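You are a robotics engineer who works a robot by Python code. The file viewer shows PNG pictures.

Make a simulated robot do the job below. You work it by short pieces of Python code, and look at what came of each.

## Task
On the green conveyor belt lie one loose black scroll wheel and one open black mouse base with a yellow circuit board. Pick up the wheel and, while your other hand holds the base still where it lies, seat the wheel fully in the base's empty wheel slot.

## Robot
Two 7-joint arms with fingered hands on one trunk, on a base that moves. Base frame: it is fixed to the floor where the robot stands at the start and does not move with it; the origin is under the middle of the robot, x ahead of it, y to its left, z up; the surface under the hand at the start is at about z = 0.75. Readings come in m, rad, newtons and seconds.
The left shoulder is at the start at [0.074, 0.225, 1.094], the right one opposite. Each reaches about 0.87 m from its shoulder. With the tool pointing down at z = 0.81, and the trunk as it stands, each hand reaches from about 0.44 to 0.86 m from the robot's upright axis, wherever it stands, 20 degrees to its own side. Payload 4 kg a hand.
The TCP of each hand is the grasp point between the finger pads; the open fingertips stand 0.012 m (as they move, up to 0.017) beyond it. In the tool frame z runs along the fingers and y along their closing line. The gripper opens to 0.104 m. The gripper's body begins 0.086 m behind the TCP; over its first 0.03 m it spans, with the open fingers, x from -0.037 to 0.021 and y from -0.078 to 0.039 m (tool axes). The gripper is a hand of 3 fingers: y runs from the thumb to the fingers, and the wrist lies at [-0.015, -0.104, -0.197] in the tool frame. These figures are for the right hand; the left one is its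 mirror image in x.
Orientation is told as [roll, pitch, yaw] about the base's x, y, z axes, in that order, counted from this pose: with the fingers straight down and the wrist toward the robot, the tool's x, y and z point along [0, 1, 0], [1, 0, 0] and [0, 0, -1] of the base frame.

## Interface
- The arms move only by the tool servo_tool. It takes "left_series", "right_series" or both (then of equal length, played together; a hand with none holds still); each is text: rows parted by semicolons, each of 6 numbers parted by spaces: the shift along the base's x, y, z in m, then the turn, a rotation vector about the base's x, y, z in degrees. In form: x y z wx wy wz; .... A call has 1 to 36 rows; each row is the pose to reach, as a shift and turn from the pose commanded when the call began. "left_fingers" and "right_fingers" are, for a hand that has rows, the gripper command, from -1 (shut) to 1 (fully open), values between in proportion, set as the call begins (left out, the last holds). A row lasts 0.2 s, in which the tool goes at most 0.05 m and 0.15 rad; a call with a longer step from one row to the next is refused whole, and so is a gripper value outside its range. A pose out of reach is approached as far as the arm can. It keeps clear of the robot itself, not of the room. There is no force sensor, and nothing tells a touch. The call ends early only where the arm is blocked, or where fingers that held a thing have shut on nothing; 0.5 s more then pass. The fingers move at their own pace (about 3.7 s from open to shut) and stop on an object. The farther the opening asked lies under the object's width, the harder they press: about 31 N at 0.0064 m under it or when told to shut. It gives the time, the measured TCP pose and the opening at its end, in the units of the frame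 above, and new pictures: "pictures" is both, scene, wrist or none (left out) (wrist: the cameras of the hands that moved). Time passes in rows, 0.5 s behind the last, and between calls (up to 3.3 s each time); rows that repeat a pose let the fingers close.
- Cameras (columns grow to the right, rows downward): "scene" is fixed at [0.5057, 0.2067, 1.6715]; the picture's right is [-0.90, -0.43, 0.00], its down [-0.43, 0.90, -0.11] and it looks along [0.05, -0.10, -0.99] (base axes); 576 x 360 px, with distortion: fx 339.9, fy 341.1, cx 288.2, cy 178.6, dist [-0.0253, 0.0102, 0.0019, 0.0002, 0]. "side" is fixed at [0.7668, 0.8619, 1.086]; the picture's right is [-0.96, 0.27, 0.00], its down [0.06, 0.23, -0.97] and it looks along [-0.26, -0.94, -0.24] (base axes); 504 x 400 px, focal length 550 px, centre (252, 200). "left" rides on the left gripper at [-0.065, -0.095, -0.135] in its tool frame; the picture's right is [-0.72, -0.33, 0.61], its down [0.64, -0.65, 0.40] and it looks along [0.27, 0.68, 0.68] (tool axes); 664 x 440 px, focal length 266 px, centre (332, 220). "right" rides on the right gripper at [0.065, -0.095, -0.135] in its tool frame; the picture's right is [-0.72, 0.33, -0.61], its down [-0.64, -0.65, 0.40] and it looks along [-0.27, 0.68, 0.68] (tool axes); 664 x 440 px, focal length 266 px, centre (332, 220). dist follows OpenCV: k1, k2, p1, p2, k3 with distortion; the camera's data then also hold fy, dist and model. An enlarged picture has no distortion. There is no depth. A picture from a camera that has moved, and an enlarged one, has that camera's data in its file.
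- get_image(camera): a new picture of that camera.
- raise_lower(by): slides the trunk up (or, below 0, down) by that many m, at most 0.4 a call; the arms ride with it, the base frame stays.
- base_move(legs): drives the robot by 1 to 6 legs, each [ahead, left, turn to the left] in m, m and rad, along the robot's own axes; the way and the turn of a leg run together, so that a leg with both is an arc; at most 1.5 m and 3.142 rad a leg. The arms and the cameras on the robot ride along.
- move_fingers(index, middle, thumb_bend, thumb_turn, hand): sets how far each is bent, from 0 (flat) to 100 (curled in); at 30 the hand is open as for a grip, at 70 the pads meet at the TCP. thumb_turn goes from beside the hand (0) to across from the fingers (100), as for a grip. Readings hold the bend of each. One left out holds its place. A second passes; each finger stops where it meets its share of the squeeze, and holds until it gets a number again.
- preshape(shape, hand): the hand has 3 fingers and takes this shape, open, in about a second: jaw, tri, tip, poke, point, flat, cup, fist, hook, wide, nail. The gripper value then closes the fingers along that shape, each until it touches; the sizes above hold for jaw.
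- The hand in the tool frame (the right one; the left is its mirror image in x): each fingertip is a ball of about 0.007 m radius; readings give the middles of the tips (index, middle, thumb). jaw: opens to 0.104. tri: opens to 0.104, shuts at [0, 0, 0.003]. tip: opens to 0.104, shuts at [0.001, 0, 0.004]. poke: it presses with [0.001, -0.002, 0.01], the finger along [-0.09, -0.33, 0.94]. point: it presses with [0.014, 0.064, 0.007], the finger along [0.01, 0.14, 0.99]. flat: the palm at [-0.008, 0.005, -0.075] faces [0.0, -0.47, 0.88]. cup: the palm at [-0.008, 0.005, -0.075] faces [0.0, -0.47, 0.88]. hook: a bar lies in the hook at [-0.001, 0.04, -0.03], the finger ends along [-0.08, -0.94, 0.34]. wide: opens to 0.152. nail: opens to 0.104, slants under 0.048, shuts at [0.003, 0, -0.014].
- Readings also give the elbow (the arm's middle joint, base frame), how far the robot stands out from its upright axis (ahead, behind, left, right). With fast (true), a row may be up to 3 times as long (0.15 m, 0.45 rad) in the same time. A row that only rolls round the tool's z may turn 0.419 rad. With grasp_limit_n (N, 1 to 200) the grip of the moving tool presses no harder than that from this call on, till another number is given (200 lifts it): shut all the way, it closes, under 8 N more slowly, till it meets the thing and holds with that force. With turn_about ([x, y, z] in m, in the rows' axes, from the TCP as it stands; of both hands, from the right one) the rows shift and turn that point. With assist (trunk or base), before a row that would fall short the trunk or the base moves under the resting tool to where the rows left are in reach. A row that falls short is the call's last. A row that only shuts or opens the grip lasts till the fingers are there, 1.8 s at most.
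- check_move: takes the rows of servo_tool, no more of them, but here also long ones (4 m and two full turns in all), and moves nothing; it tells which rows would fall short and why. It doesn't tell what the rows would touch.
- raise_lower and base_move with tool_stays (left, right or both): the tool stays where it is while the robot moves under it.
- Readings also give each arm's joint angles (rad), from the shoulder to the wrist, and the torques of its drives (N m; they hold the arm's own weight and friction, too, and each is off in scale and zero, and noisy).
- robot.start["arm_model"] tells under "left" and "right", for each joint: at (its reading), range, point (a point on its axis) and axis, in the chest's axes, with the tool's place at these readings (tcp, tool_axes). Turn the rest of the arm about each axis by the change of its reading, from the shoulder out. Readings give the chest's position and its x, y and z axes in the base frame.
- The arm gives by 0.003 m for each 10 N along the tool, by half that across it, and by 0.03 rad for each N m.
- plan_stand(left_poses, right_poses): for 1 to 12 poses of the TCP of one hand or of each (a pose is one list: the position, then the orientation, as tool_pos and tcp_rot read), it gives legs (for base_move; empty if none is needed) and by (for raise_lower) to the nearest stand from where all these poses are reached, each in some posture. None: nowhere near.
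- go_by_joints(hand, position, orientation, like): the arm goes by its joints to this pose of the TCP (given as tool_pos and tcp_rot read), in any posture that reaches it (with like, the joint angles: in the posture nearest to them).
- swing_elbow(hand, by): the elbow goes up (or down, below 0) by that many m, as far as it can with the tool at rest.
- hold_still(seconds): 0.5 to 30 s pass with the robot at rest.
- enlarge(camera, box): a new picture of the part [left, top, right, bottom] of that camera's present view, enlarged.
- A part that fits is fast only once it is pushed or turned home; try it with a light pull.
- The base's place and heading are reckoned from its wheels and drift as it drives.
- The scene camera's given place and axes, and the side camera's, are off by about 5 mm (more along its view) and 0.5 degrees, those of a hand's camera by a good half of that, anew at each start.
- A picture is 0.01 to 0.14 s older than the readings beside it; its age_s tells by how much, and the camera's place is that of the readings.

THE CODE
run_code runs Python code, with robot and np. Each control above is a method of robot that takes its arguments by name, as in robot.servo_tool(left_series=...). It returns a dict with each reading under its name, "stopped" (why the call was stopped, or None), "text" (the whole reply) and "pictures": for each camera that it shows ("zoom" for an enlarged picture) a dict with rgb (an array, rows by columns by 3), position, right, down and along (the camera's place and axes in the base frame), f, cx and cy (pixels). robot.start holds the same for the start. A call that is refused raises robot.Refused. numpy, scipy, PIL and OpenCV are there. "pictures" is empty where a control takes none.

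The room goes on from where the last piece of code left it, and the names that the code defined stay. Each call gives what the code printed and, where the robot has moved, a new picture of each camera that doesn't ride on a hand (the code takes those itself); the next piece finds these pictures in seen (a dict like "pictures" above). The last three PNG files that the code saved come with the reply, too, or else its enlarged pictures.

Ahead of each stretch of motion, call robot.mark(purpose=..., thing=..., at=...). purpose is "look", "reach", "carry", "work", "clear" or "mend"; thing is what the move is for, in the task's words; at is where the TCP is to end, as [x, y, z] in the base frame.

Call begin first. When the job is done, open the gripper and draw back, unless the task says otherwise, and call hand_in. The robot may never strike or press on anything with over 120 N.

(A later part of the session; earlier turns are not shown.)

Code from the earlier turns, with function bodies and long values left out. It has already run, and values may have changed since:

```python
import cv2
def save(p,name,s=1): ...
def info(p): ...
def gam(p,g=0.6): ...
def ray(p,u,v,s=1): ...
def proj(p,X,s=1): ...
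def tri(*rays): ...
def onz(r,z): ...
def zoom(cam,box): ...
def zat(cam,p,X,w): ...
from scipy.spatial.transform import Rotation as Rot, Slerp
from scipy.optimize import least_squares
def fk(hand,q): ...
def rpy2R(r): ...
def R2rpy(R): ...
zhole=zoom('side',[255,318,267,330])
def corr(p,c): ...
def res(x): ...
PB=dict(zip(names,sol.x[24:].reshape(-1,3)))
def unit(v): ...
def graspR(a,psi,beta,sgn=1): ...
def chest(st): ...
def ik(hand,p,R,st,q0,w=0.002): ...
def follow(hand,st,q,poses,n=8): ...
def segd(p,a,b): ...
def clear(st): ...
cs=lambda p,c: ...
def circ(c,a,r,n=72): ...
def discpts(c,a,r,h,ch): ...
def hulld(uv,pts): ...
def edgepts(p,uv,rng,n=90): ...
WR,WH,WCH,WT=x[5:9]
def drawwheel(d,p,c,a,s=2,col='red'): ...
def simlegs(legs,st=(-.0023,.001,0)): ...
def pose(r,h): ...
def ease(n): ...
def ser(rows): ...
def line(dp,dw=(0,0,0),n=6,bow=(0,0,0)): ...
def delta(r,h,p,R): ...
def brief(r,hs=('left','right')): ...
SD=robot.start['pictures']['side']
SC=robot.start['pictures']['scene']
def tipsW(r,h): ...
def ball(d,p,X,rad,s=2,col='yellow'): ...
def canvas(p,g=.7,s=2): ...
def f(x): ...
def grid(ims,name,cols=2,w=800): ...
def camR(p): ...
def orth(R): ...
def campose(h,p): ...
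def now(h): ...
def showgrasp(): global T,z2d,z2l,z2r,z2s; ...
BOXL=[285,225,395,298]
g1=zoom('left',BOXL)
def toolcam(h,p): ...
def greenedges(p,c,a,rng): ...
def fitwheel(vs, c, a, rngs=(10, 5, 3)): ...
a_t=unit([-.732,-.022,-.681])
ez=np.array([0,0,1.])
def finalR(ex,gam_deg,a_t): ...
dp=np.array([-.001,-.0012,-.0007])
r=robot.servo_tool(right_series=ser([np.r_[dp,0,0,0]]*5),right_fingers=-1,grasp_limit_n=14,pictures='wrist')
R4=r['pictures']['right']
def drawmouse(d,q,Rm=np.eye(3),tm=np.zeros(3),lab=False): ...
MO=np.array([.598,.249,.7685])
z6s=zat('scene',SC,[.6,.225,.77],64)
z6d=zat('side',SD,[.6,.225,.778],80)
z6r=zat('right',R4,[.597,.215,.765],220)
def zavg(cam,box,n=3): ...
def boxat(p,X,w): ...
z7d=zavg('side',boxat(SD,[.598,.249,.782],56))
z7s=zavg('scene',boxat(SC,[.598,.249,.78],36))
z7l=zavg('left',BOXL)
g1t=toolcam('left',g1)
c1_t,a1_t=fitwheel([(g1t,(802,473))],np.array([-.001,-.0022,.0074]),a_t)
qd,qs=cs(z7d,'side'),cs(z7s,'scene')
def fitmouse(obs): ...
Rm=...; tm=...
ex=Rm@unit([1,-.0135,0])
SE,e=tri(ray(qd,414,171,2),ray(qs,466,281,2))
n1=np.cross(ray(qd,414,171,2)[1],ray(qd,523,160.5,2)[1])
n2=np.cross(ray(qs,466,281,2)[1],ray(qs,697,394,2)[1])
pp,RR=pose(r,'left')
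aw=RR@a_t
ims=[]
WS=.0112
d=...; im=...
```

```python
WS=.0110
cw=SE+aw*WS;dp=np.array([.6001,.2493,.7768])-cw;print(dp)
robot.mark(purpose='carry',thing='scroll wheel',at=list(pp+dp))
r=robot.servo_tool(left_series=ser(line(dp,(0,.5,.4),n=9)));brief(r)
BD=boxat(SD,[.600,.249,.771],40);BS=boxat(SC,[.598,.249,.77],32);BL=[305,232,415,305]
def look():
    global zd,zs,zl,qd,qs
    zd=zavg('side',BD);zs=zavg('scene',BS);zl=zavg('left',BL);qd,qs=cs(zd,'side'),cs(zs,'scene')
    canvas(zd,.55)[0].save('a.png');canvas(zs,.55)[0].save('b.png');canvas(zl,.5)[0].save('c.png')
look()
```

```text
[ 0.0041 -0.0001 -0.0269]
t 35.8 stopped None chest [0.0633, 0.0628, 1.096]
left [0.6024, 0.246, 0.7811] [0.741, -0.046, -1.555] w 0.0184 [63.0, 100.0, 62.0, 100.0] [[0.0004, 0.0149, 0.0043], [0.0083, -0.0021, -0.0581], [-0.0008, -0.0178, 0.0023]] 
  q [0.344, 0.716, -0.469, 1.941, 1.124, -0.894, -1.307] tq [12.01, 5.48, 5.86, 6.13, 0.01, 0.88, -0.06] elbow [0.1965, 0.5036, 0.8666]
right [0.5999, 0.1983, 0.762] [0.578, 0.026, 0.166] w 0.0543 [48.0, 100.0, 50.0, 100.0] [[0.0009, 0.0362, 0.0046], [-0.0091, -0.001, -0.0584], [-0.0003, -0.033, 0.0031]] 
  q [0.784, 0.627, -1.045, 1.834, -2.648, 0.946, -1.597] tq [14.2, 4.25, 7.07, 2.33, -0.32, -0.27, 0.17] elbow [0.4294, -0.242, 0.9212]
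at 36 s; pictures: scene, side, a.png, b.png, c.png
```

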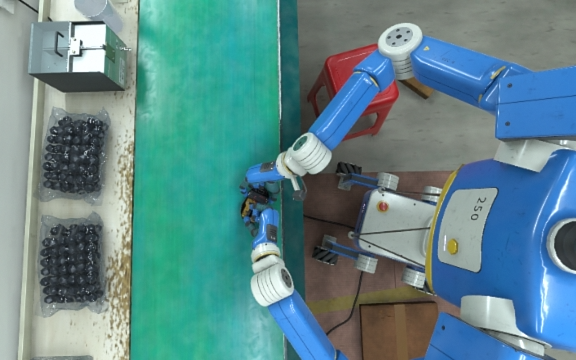

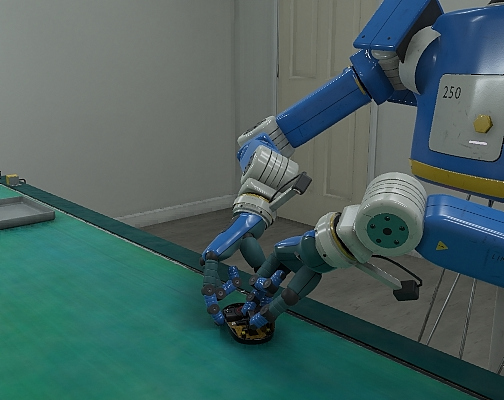

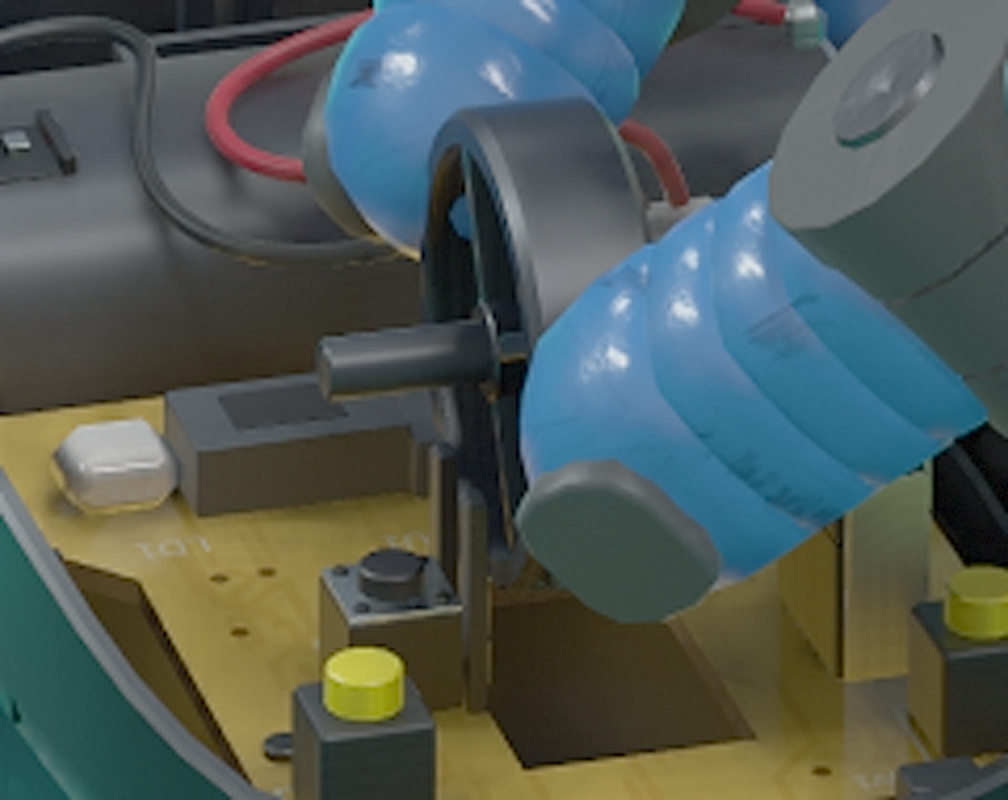

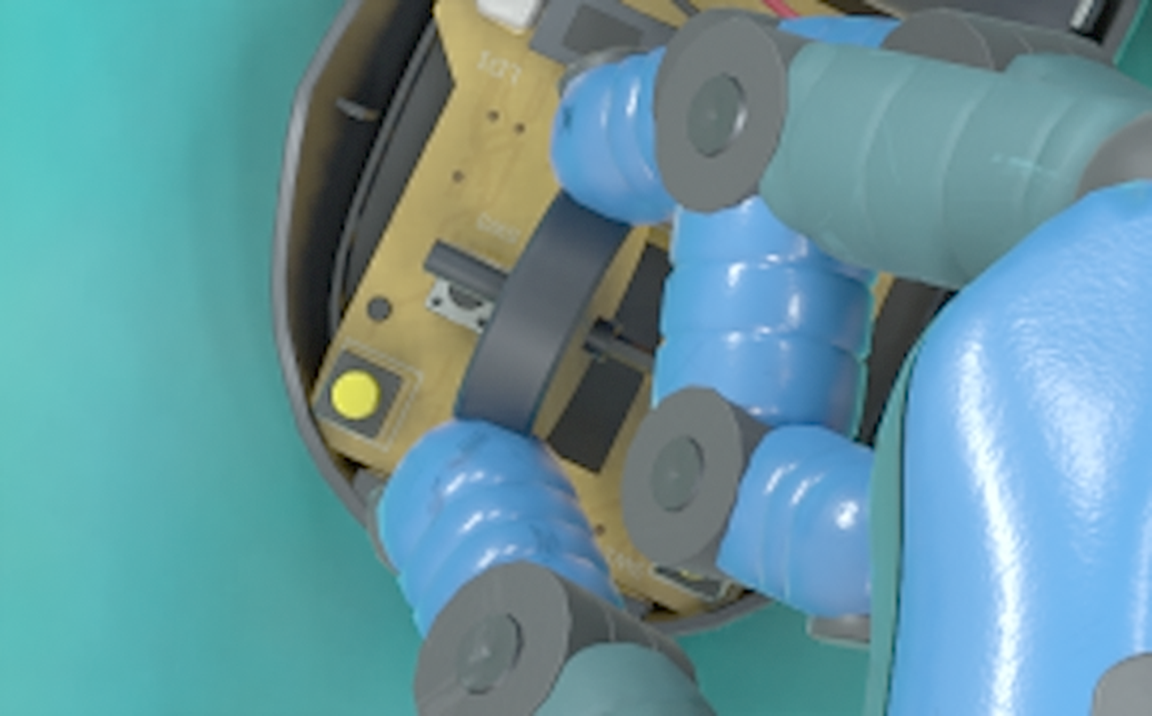

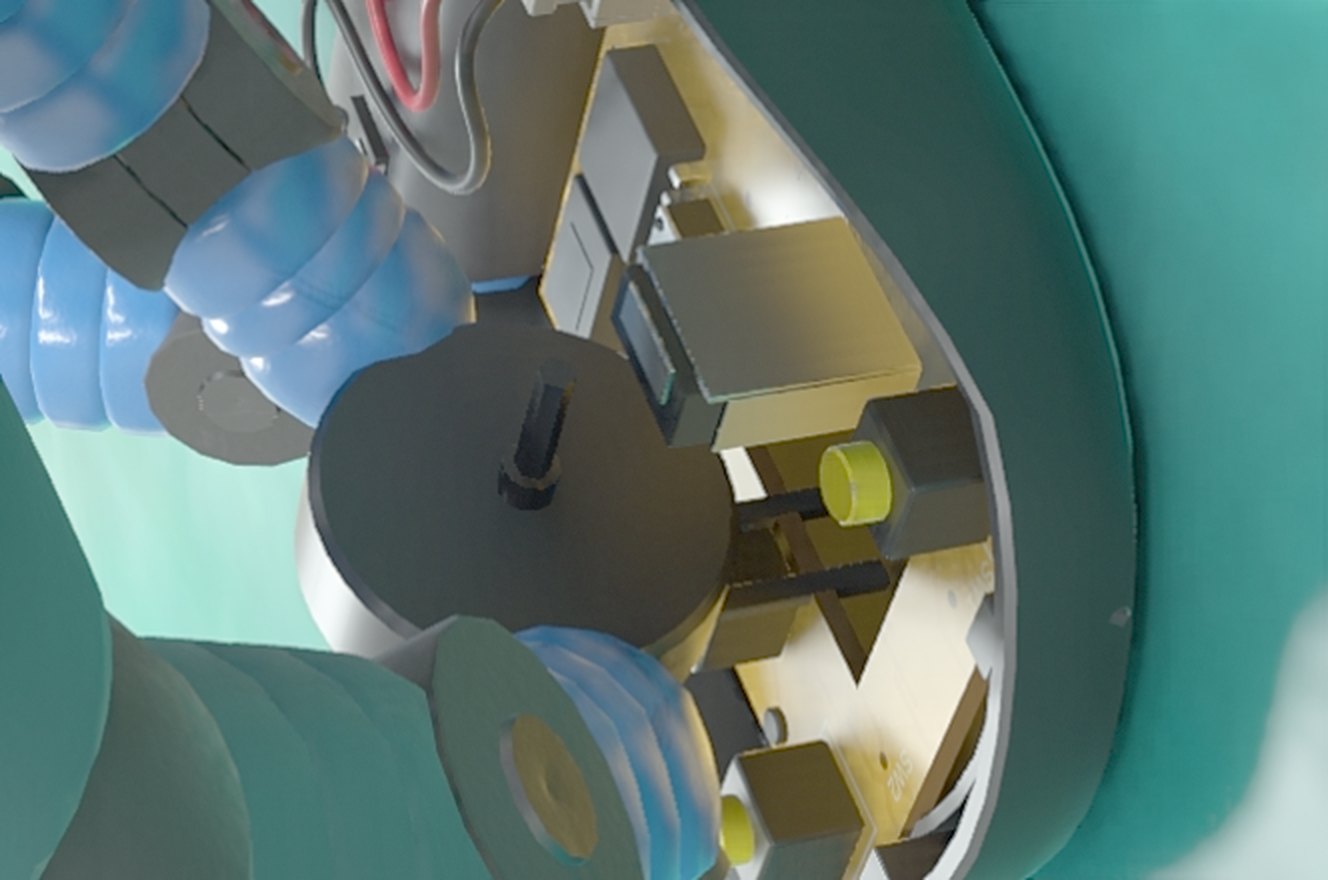

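```python
# slot frame (in the first fit's coordinates): origin at the hole's mouth, x toward the posts
ex0=unit([1,-.0135,0]);R0s=np.stack([ex0,np.cross(ez,ex0),ez],1)
qh=cs(zhole,'side')
mid=(PB['postF']+PB['postB'])/2;pl=(PB['plate1']+PB['plate2']+PB['plate3']+PB['plate4'])/4
yc=np.mean([mid@R0s[:,1],pl@R0s[:,1],PB['sw3']@R0s[:,1]]);print([1e3*(v@R0s[:,1]-yc) for v in(mid,pl,PB['sw3'])])
def ony(rr,dy=0): o,d=rr;return o+d*(yc+dy-o@R0s[:,1])/(d@R0s[:,1])
HOLE=ony(ray(qh,499,423,2));print('hole',HOLE)
S=lambda X:(X-HOLE)@R0s*1e3
for k in('postF','postB','sw3','cutFL','cutFR','cutBR','plate1','plate3','sw4','icFR','lensFL','btnL','btnR'):print(k,S(PB[k]))
print('enc top',S(ony(ray(qh,500.5,327,2))),'enc foot',S(ony(ray(qh,499,619,2))))
print('postF edges',S(ony(ray(qh,62,712,2),.0033)),S(ony(ray(qh,88,710,2),.0033)))
def joint(mobs,wobs,Eleft=None):
    ql0=dict(zl)
    def un(x):
        Rm=Rot.from_rotvec(x[3:6]*.02).as_matrix();tm=x[:3]*1e-3
        c=MO+x[6:9]*1e-3;aa=unit([-1,x[9]*.02,x[10]*.02])
        Rq=Rot.from_rotvec(x[14:17]*.005).as_matrix();q=dict(ql0);q['position']=Rq@(ql0['position']-MO)+MO+x[11:14]*1e-3
        for k in('right','down','along'):q[k]=Rq@ql0[k]
        return Rm,tm,c,aa,{'d':qd,'s':qs,'l':q}
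    def f(x):
        Rm,tm,c,aa,Q=un(x);rr=[]
        for k,cn,uv in mobs:
            o,d=ray(Q[cn],*uv,2);rr+=list(np.cross(Rm@(PB[k]-MO)+MO+tm-o,d)/1e-4)
        for off,cn,uv in wobs:
            o,d=ray(Q[cn],*uv,2)
            if off is None: rr.append((c-o)@unit(np.cross(d,aa))/7e-5)
            else: rr+=list(np.cross(c+aa*off-o,d)/7e-5)
        if Eleft is not None: rr+=list(hulld(proj(Q['l'],discpts(c,aa,WR,WH,WCH),2),np.array(Eleft))/2)
        return np.array(rr+[x[2]/.4,x[3]/.4,x[4]/.4]+list(x[11:14]/4)+list(x[14:17]/1.5))
    so=least_squares(f,np.zeros(17),loss='soft_l1');Rm,tm,c,aa,Q=un(so.x)
    toS=lambda X:S(Rm.T@(X-MO-tm)+MO)
    print('mouse',so.x[:3],np.degrees(so.x[3:6]*.02),'cam',so.x[11:14],np.degrees(so.x[14:]*.005),'res',np.std(so.fun))
    print('centre',toS(c),'tip',toS(c+aa*WT),'stub',toS(c-aa*WS),'axis',R0s.T@Rm.T@aa)
    for p,cn,n in((zd,'d','a'),(zs,'s','b'),(zl,'l','c')):
        im,d=canvas(p,.5);drawwheel(d,Q[cn],c,aa);drawmouse(d,Q[cn],Rm,tm);im.save(n+'.png')
    return Rm,tm,c,aa,Q,toS
mobs=[('btnL','d',(363,667)),('btnR','d',(985,584)),('sw3','d',(392,564)),('cutFL','d',(524,769)),('cutFR','d',(757,737)),('via1','d',(821,771)),('lensFL','d',(198,450)),
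('btnL','s',(355,395)),('via1','s',(599,530)),
('btnR','l',(836,484)),('cutFL','l',(859,684)),('via2','l',(883,760)),('via1','l',(953,598)),('icFR','l',(659,153)),('icBR','l',(610,50)),('plate2','l',(671,373)),('plate1','l',(663,406)),('plate3','l',(627,281))]
wobs=[(-WS,'d',(325,367)),(None,'d',(470,351)),(-WS,'s',(432,256)),(None,'s',(500,288)),(None,'s',(652,364)),(WT,'l',(557,374)),(WH,'l',(528,483))]
El=[(560,333),(615,352),(735,520),(727,470),(296,540),(305,590),(335,640),(305,470),(700,660)]
Rm,tm,cw,aw,Q,toS=joint(mobs,wobs,El)
```

```text
[np.float64(-0.0714573685001163), np.float64(-0.00831670932061046), np.float64(0.07977407782072676)]
hole [0.5877 0.2494 0.7685]
postF [17.9613  2.6222  2.8943]
postB [18.0398 -2.7651  2.9792]
sw3 [21.7831  0.0798 -1.6166]
cutFL [17.481   9.5769 -8.6358]
cutFR [ 5.7021  9.7286 -8.5081]
cutBR [ 5.6101 -9.7211 -8.5006]
plate1 [-1.8383  2.9543  4.6073]
plate3 [-4.5858 -2.9743  4.541 ]
sw4 [ 10.5062 -14.9135  -4.0374]
icFR [  5.0223 -19.7712  -5.4516]
lensFL [ 26.2566 -20.5657  -4.7277]
btnL [26.3823 11.9309 -0.6038]
btnR [-5.4088 11.8629 -0.6747]
enc top [-0.0479  0.      4.1301] enc foot [-0.0279  0.     -8.4848]
postF edges [18.6868  3.3    -8.3957] [17.6343  3.3    -8.4487]
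mouse [-0.3234  0.1781  0.0691] [-0.2305 -0.105   1.5542] cam [-3.7345  1.2494  1.6042] [-0.4535 -0.0782 -0.0534] res 0.7443679610168034
centre [13.5015 -1.6902  8.4442] tip [ 0.1584 -1.4774  8.3371] stub [24.4997 -1.8655  8.5325] axis [-0.9998  0.0159 -0.008 ]
at 36 s; pictures: a.png, b.png, c.png
```

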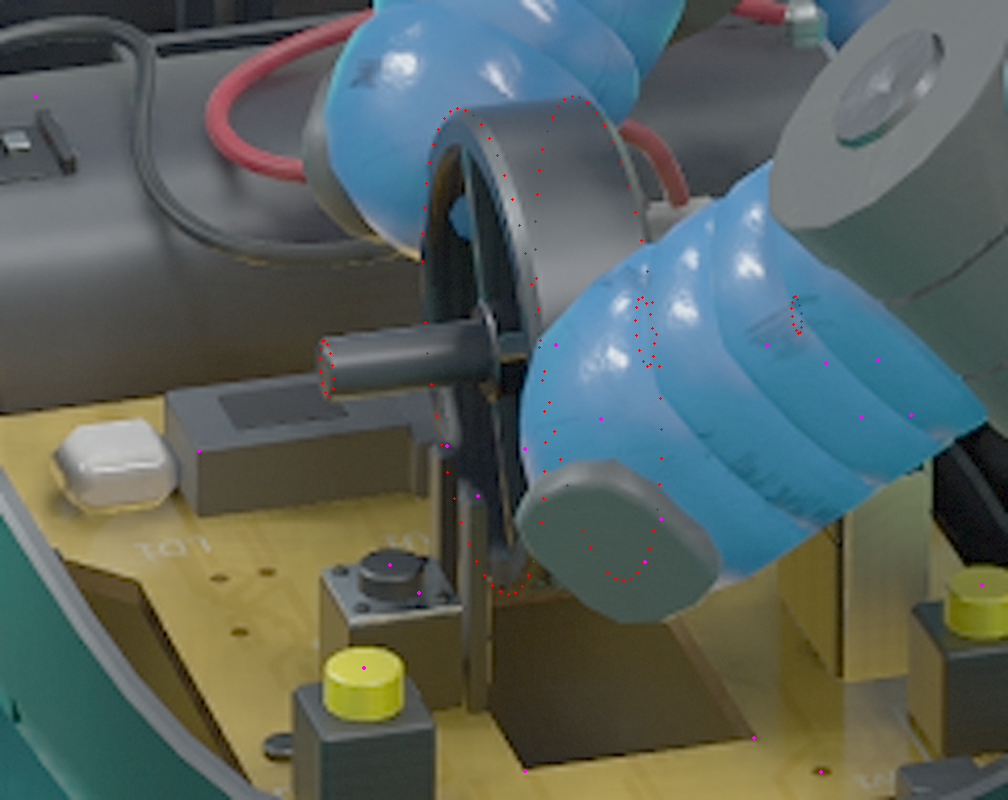

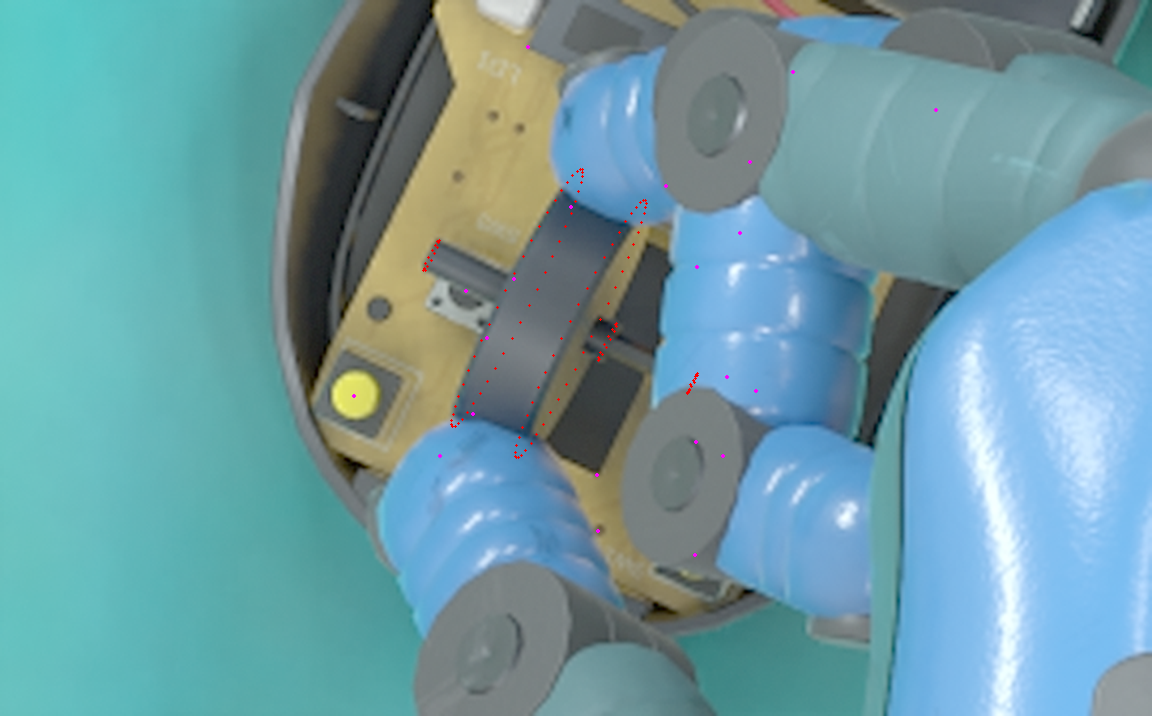

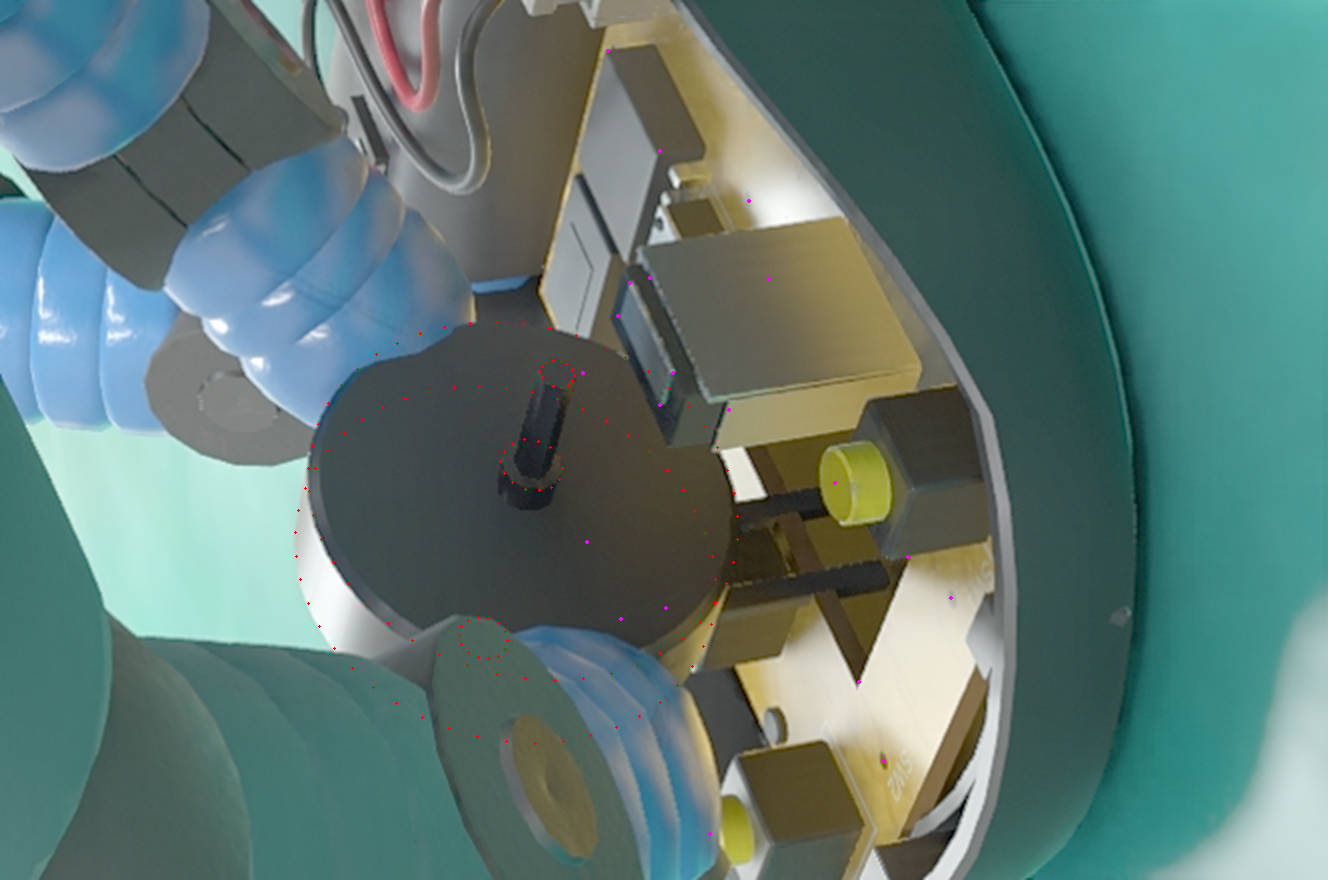

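```python
def step(d_mm,w=(0,0,0),n=4,**kw):
    global r
    dp=Rm@R0s@np.array(d_mm)*1e-3
    r=robot.servo_tool(left_series=ser(line(dp,w,n=n)),**kw);brief(r)
def track(p0,p1,uv,half=14,rng=70,guess=(0,0)):
    g0=(255*(p0['rgb']/255.)**.5).astype(np.float32);g1=(255*(p1['rgb']/255.)**.5).astype(np.float32)
    c=(np.array(uv,float)+.5)/2-.5;T_=cv2.getRectSubPix(g0,(2*half+1,2*half+1),tuple(map(float,c)))
    c1=c+np.array(guess)/2;I=cv2.getRectSubPix(g1,(2*(half+rng)+1,2*(half+rng)+1),tuple(map(float,c1)))
    m=cv2.matchTemplate(I,T_,cv2.TM_CCOEFF_NORMED);iy,ix=np.unravel_index(m.argmax(),m.shape);sub=[0,0]
    if 0<ix<m.shape[1]-1 and 0<iy<m.shape[0]-1:
        sub=[.5*(m[iy,ix-1]-m[iy,ix+1])/(m[iy,ix-1]-2*m[iy,ix]+m[iy,ix+1]),.5*(m[iy-1,ix]-m[iy+1,ix])/(m[iy-1,ix]-2*m[iy,ix]+m[iy+1,ix])]
    return tuple((c1+[ix-rng+sub[0],iy-rng+sub[1]]+.5)*2-.5),m.max()
REF=dict(d=zd,s=zs,l=zl);mobs0=list(mobs)
def trackmouse():
    cur=dict(d=zd,s=zs,l=zl);out=[]
    for k,cn,uv in mobs0:
        uv1,sc=track(REF[cn],cur[cn],uv,half=22 if k.startswith('btn') else 12,rng=90 if cn=='l' else 30)
        print(k,cn,np.round(np.array(uv1)-uv,1),round(float(sc),2),end=' | ')
        if sc>.85:out.append((k,cn,uv1))
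    print();return out
step([.2,1.65,-2.7],(0,.3,.7),n=5)
look();mobs=trackmouse()
```

```text
t 36.8 stopped None chest [0.0633, 0.0629, 1.096]
left [0.6004, 0.247, 0.778] [0.741, -0.045, -1.546] w 0.017 [63.0, 100.0, 63.0, 100.0] [[0.0004, 0.0149, 0.0043], [0.0083, -0.0021, -0.0581], [0.0017, -0.0178, 0.0029]] 
  q [0.339, 0.714, -0.469, 1.939, 1.114, -0.888, -1.302] tq [12.14, 5.11, 5.83, 5.97, 0.04, 0.86, -0.08] elbow [0.1955, 0.5031, 0.8697]
right [0.6, 0.1983, 0.762] [0.578, 0.026, 0.166] w 0.0543 [48.0, 100.0, 50.0, 100.0] [[0.0009, 0.0362, 0.0046], [-0.0091, -0.001, -0.0584], [0.0009, -0.0329, 0.0023]] 
  q [0.784, 0.627, -1.045, 1.834, -2.648, 0.946, -1.597] tq [14.65, 3.99, 6.98, 3.05, -0.34, -0.29, 0.24] elbow [0.4252, -0.2439, 0.9213]
btnL d [-17.3   8.2] 0.98 | btnR d [-4.4  9.8] 0.88 | sw3 d [-13.2   6.4] 0.93 | cutFL d [-14.    7.8] 0.99 | cutFR d [-12.5   8.5] 0.95 | via1 d [-14.2   8.3] 0.96 | lensFL d [-4.5  2.9] 0.99 | btnL s [-10.9  -1.6] 0.98 | via1 s [-16.6   5.3] 0.89 | btnR l [-48.3  16.1] 0.93 | cutFL l [-44.3   2.5] 0.99 | via2 l [-45.5   1.5] 0.97 | via1 l [-56.5  32.4] 0.98 | icFR l [-41.1  -0.6] 0.99 | icBR l [-40.1  -2. ] 0.98 | plate2 l [-47.9  12. ] 0.9 | plate1 l [-47.1  11.2] 0.89 | plate3 l [-45.3  11.9] 0.84 |
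at 37 s; pictures: scene, side, a.png, b.png, c.png
```

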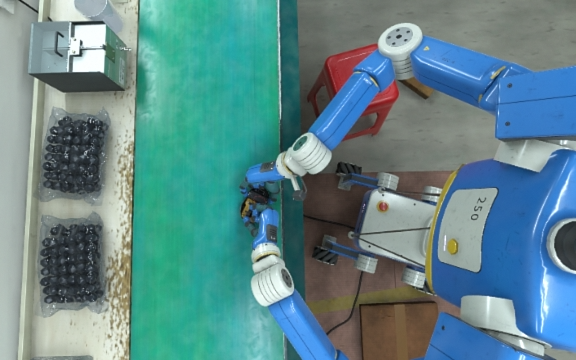

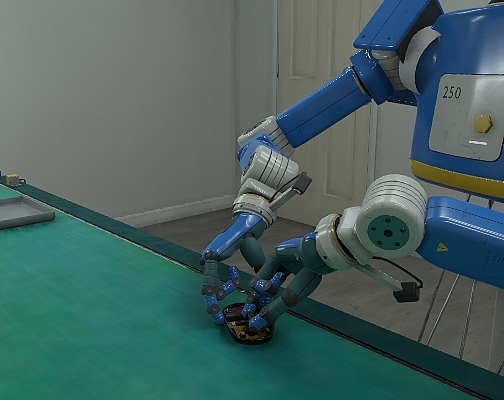

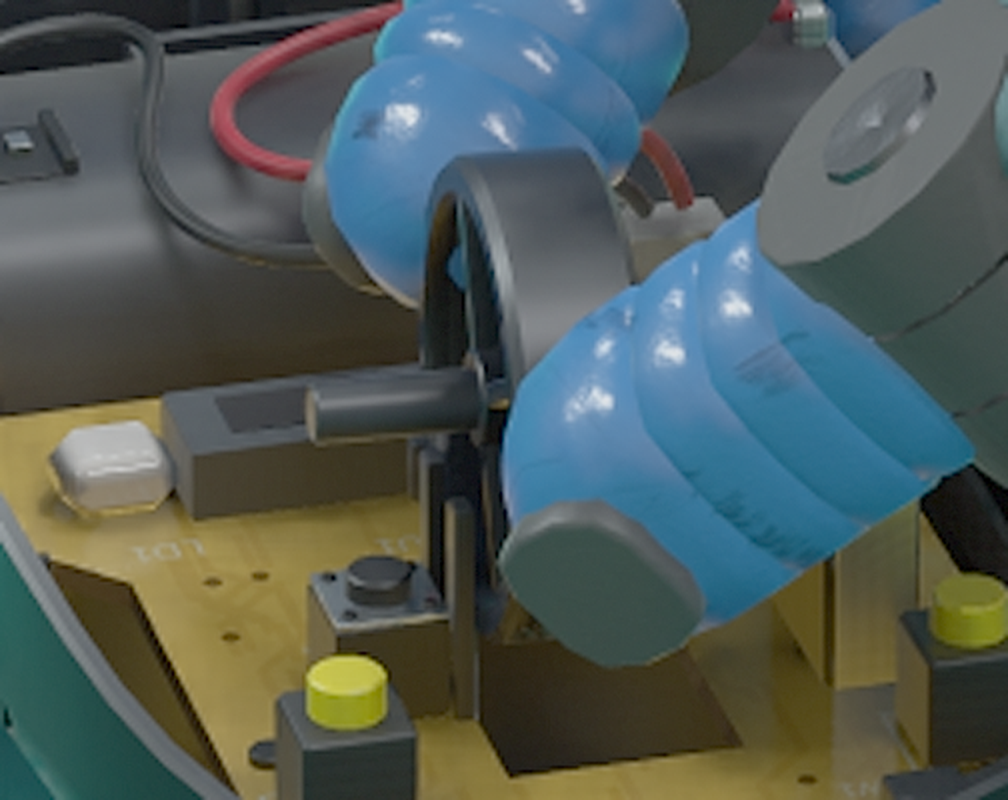

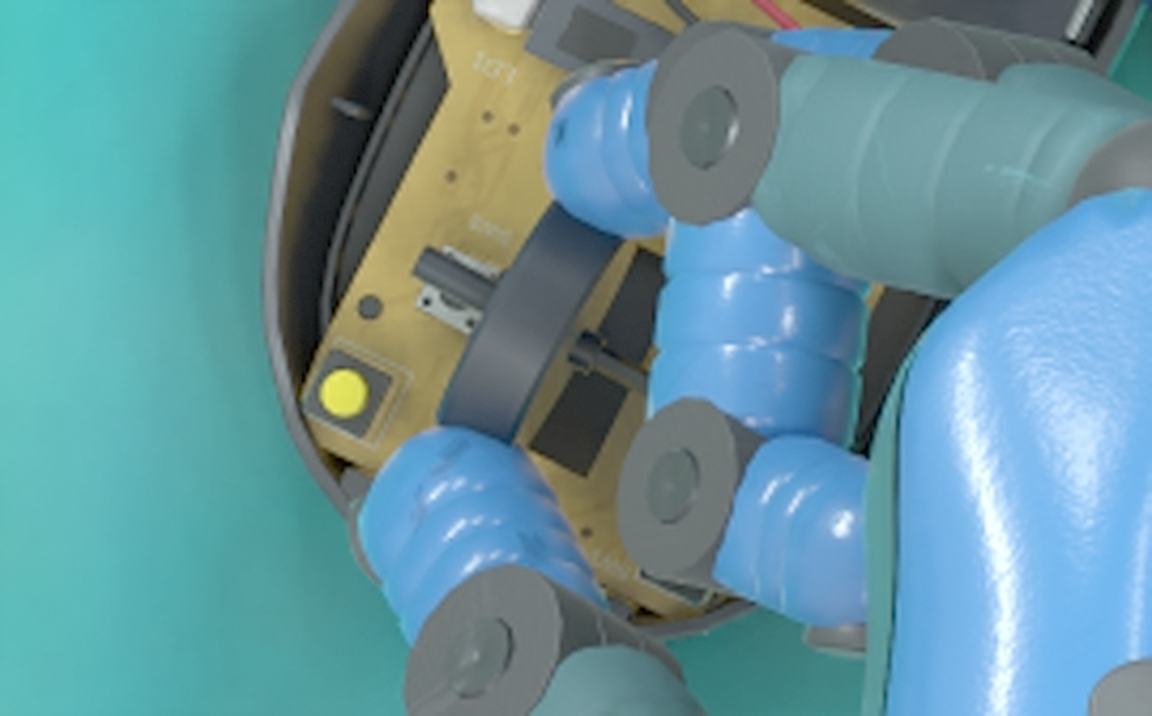

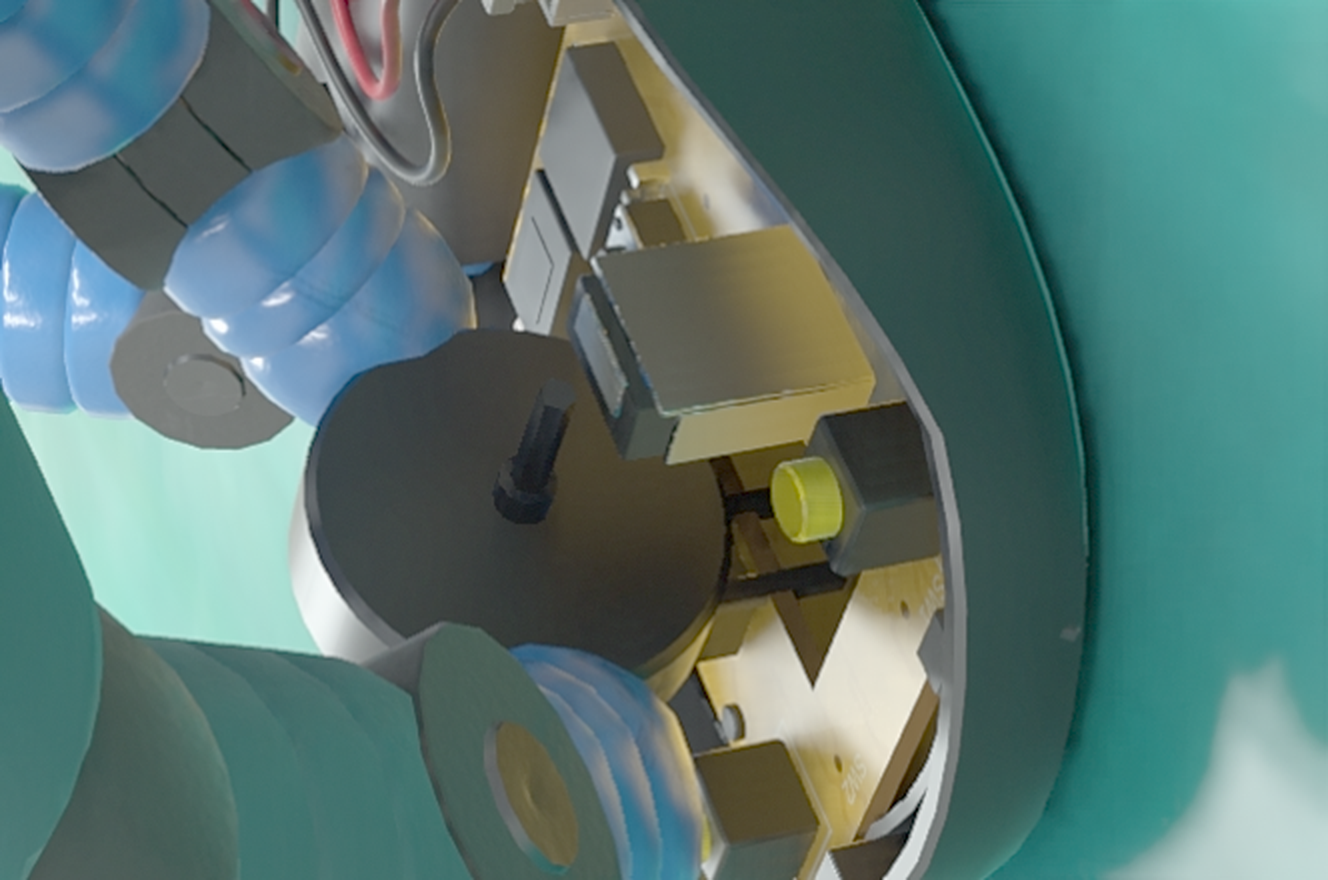

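```python
mobs=[m for m in mobs if (m[0],m[1]) not in(('btnR','d'),('via1','s'),('via1','l'))]+[('btnR','d',(970,592)),('via1','s',(587,532)),('via1','l',(905,609))]
wobs=[(-WS,'d',(311,415)),(None,'d',(460,401)),(-WS,'s',(421,261)),(None,'s',(488,296)),(None,'s',(645,381)),(WT,'l',(558,395)),(WH,'l',(523,498))]
El=[(500,330),(560,337),(728,530),(720,480),(290,545),(298,595),(325,642),(303,470),(690,675)]
Rm,tm,cw,aw,Q,toS=joint(mobs,wobs,El)
```

```text
mouse [0.4065 0.7073 0.0509] [-0.4844  0.2855  0.626 ] cam [-4.5078  0.7906  0.7974] [-0.4078  0.0051  0.0986] res 0.7612327915123792
centre [13.6597 -0.9157  6.3991] tip [ 0.3265 -0.4192  6.1309] stub [24.6499 -1.325   6.6202] axis [-0.9991  0.0372 -0.0201]
at 37 s; pictures: a.png, b.png, c.png
```

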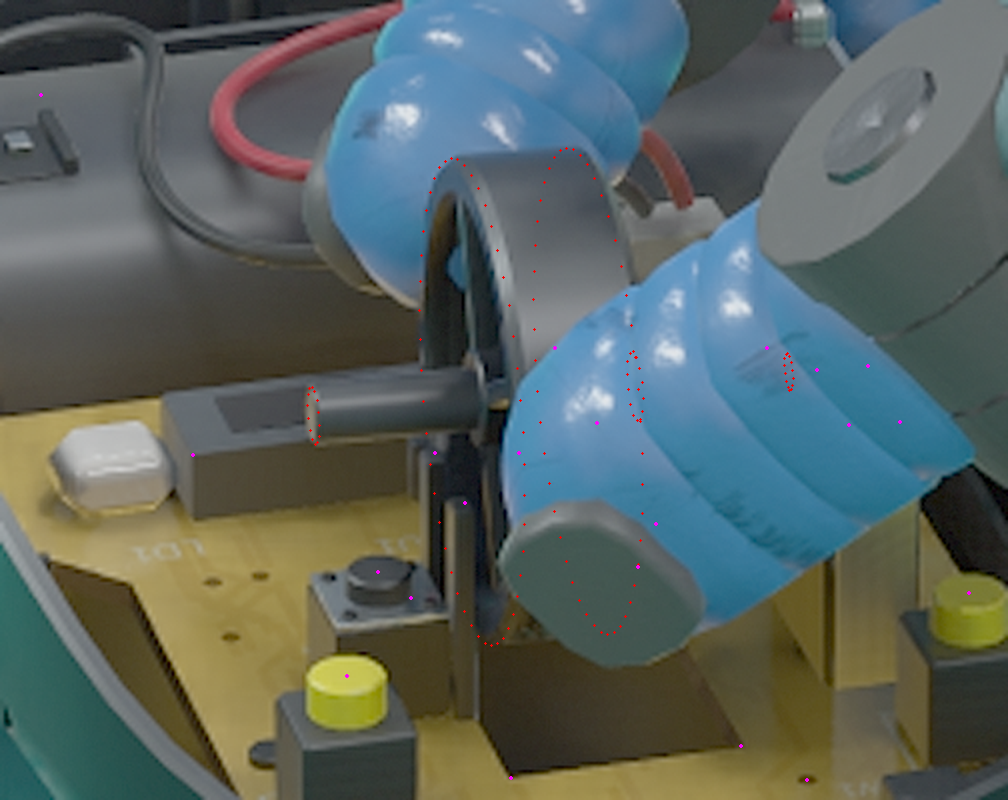

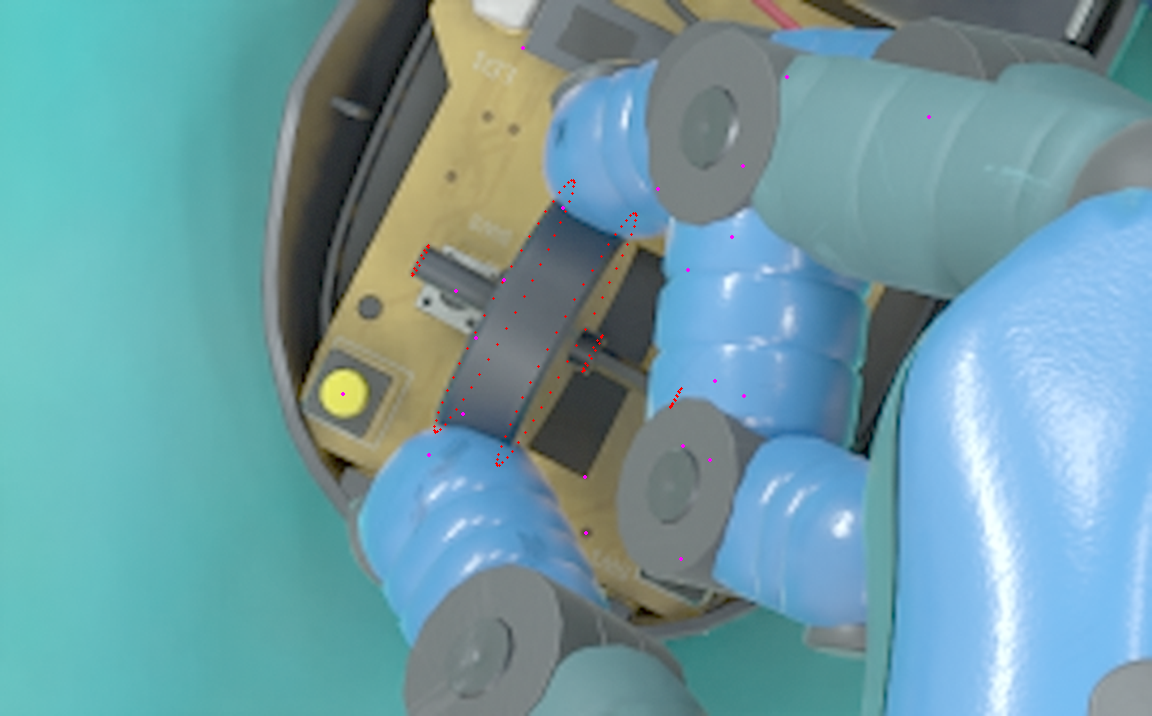

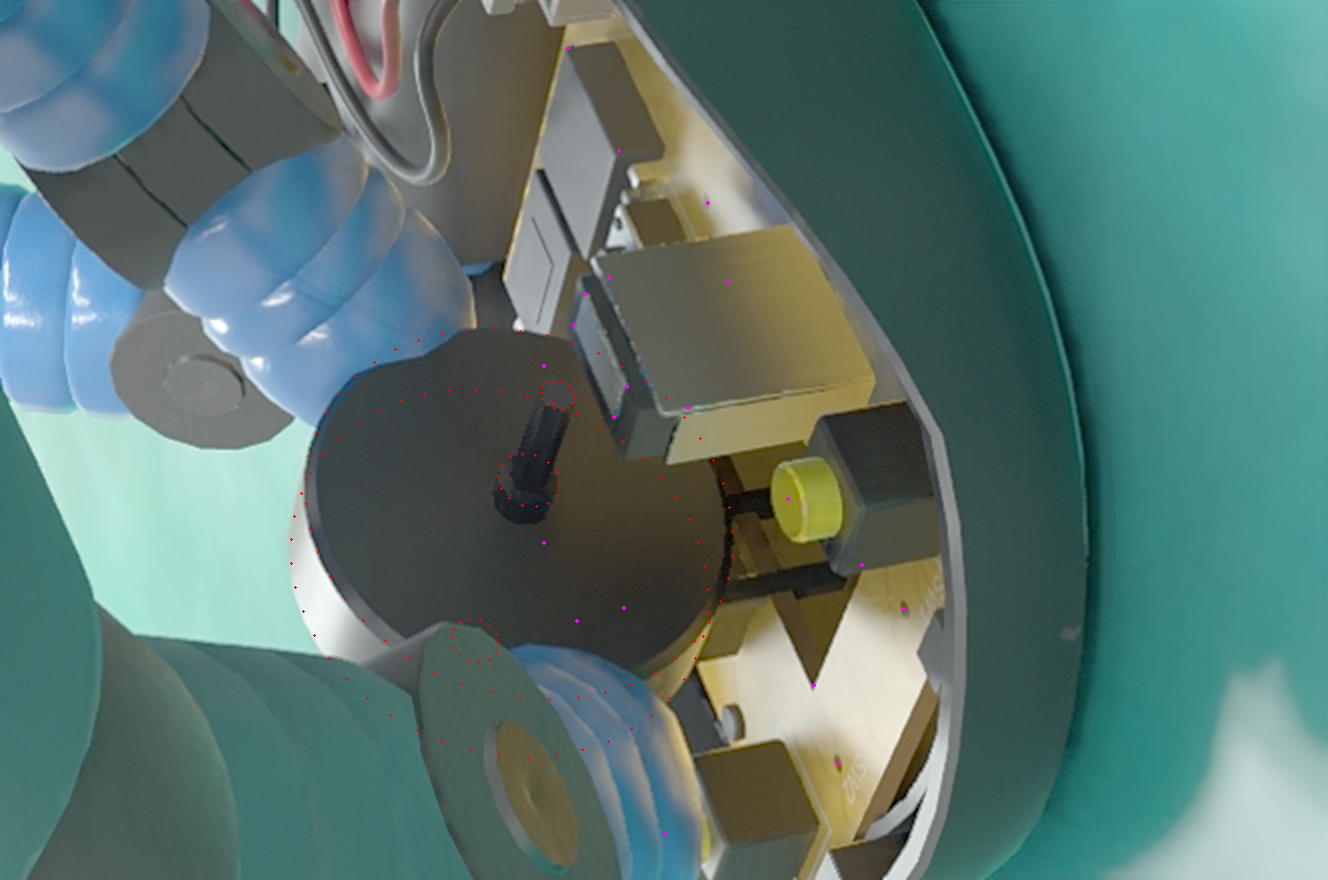

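```python
B=Rm@R0s*1e-3
rows=[np.r_[B@[0,.45,-.3],0,.25,.5],np.r_[B@[0,.85,-.9],0,.5,1.],np.r_[B@[0,.9,-1.8],0,.5,1.],np.r_[B@[0,.9,-2.7],0,.5,1.],np.r_[B@[0,.9,-3.2],0,.5,1.]]
r=robot.servo_tool(left_series=ser(rows));brief(r)
REF=dict(d=zd,s=zs,l=zl);mobs0=list(mobs)
look();mobs=trackmouse()
```

```text
t 38.0 stopped None chest [0.0633, 0.0629, 1.096]
left [0.6021, 0.2481, 0.7761] [0.728, -0.041, -1.527] w 0.0173 [62.0, 100.0, 62.0, 100.0] [[-0.0015, 0.0158, 0.0053], [0.0083, -0.0021, -0.0581], [-0.0002, -0.0166, 0.0031]] 
  q [0.34, 0.709, -0.473, 1.934, 1.093, -0.894, -1.276] tq [12.19, 4.99, 5.74, 5.64, 0.02, 0.92, -0.12] elbow [0.1975, 0.5013, 0.8643]
right [0.5999, 0.1984, 0.7619] [0.578, 0.026, 0.166] w 0.0541 [48.0, 100.0, 50.0, 100.0] [[0.0009, 0.0362, 0.0046], [-0.0091, -0.001, -0.0584], [0.0, -0.033, 0.0027]] 
  q [0.782, 0.627, -1.045, 1.834, -2.648, 0.946, -1.597] tq [14.06, 4.81, 7.45, 2.87, -0.35, -0.26, 0.24] elbow [0.4252, -0.2439, 0.9213]
btnL d [ 8.5 -2.6] 0.98 | sw3 d [ 6.4 -1.6] 0.93 | cutFL d [ 7.4 -1.6] 0.98 | cutFR d [ 5.8 -1.3] 0.85 | via1 d [ 6.9 -1.5] 0.93 | lensFL d [ 3.4 -0.2] 0.99 | btnL s [4.6 1.4] 0.98 | btnR l [-66.4 -32.3] 0.84 | cutFL l [-67.6 -30.7] 0.99 | via2 l [-68.7 -28.1] 0.97 | icFR l [-58.4 -32.2] 0.94 | icBR l [-56.9 -32.6] 0.92 | plate2 l [-54.1  -4.9] 0.83 | plate1 l [-57.9   4.1] 0.67 | btnR d [7.3 0. ] 0.82 | via1 s [-18.2 -27.2] 0.81 | via1 l [-101.9   16.5] 0.9 |
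at 38 s; pictures: scene, side, a.png, b.png, c.png
```

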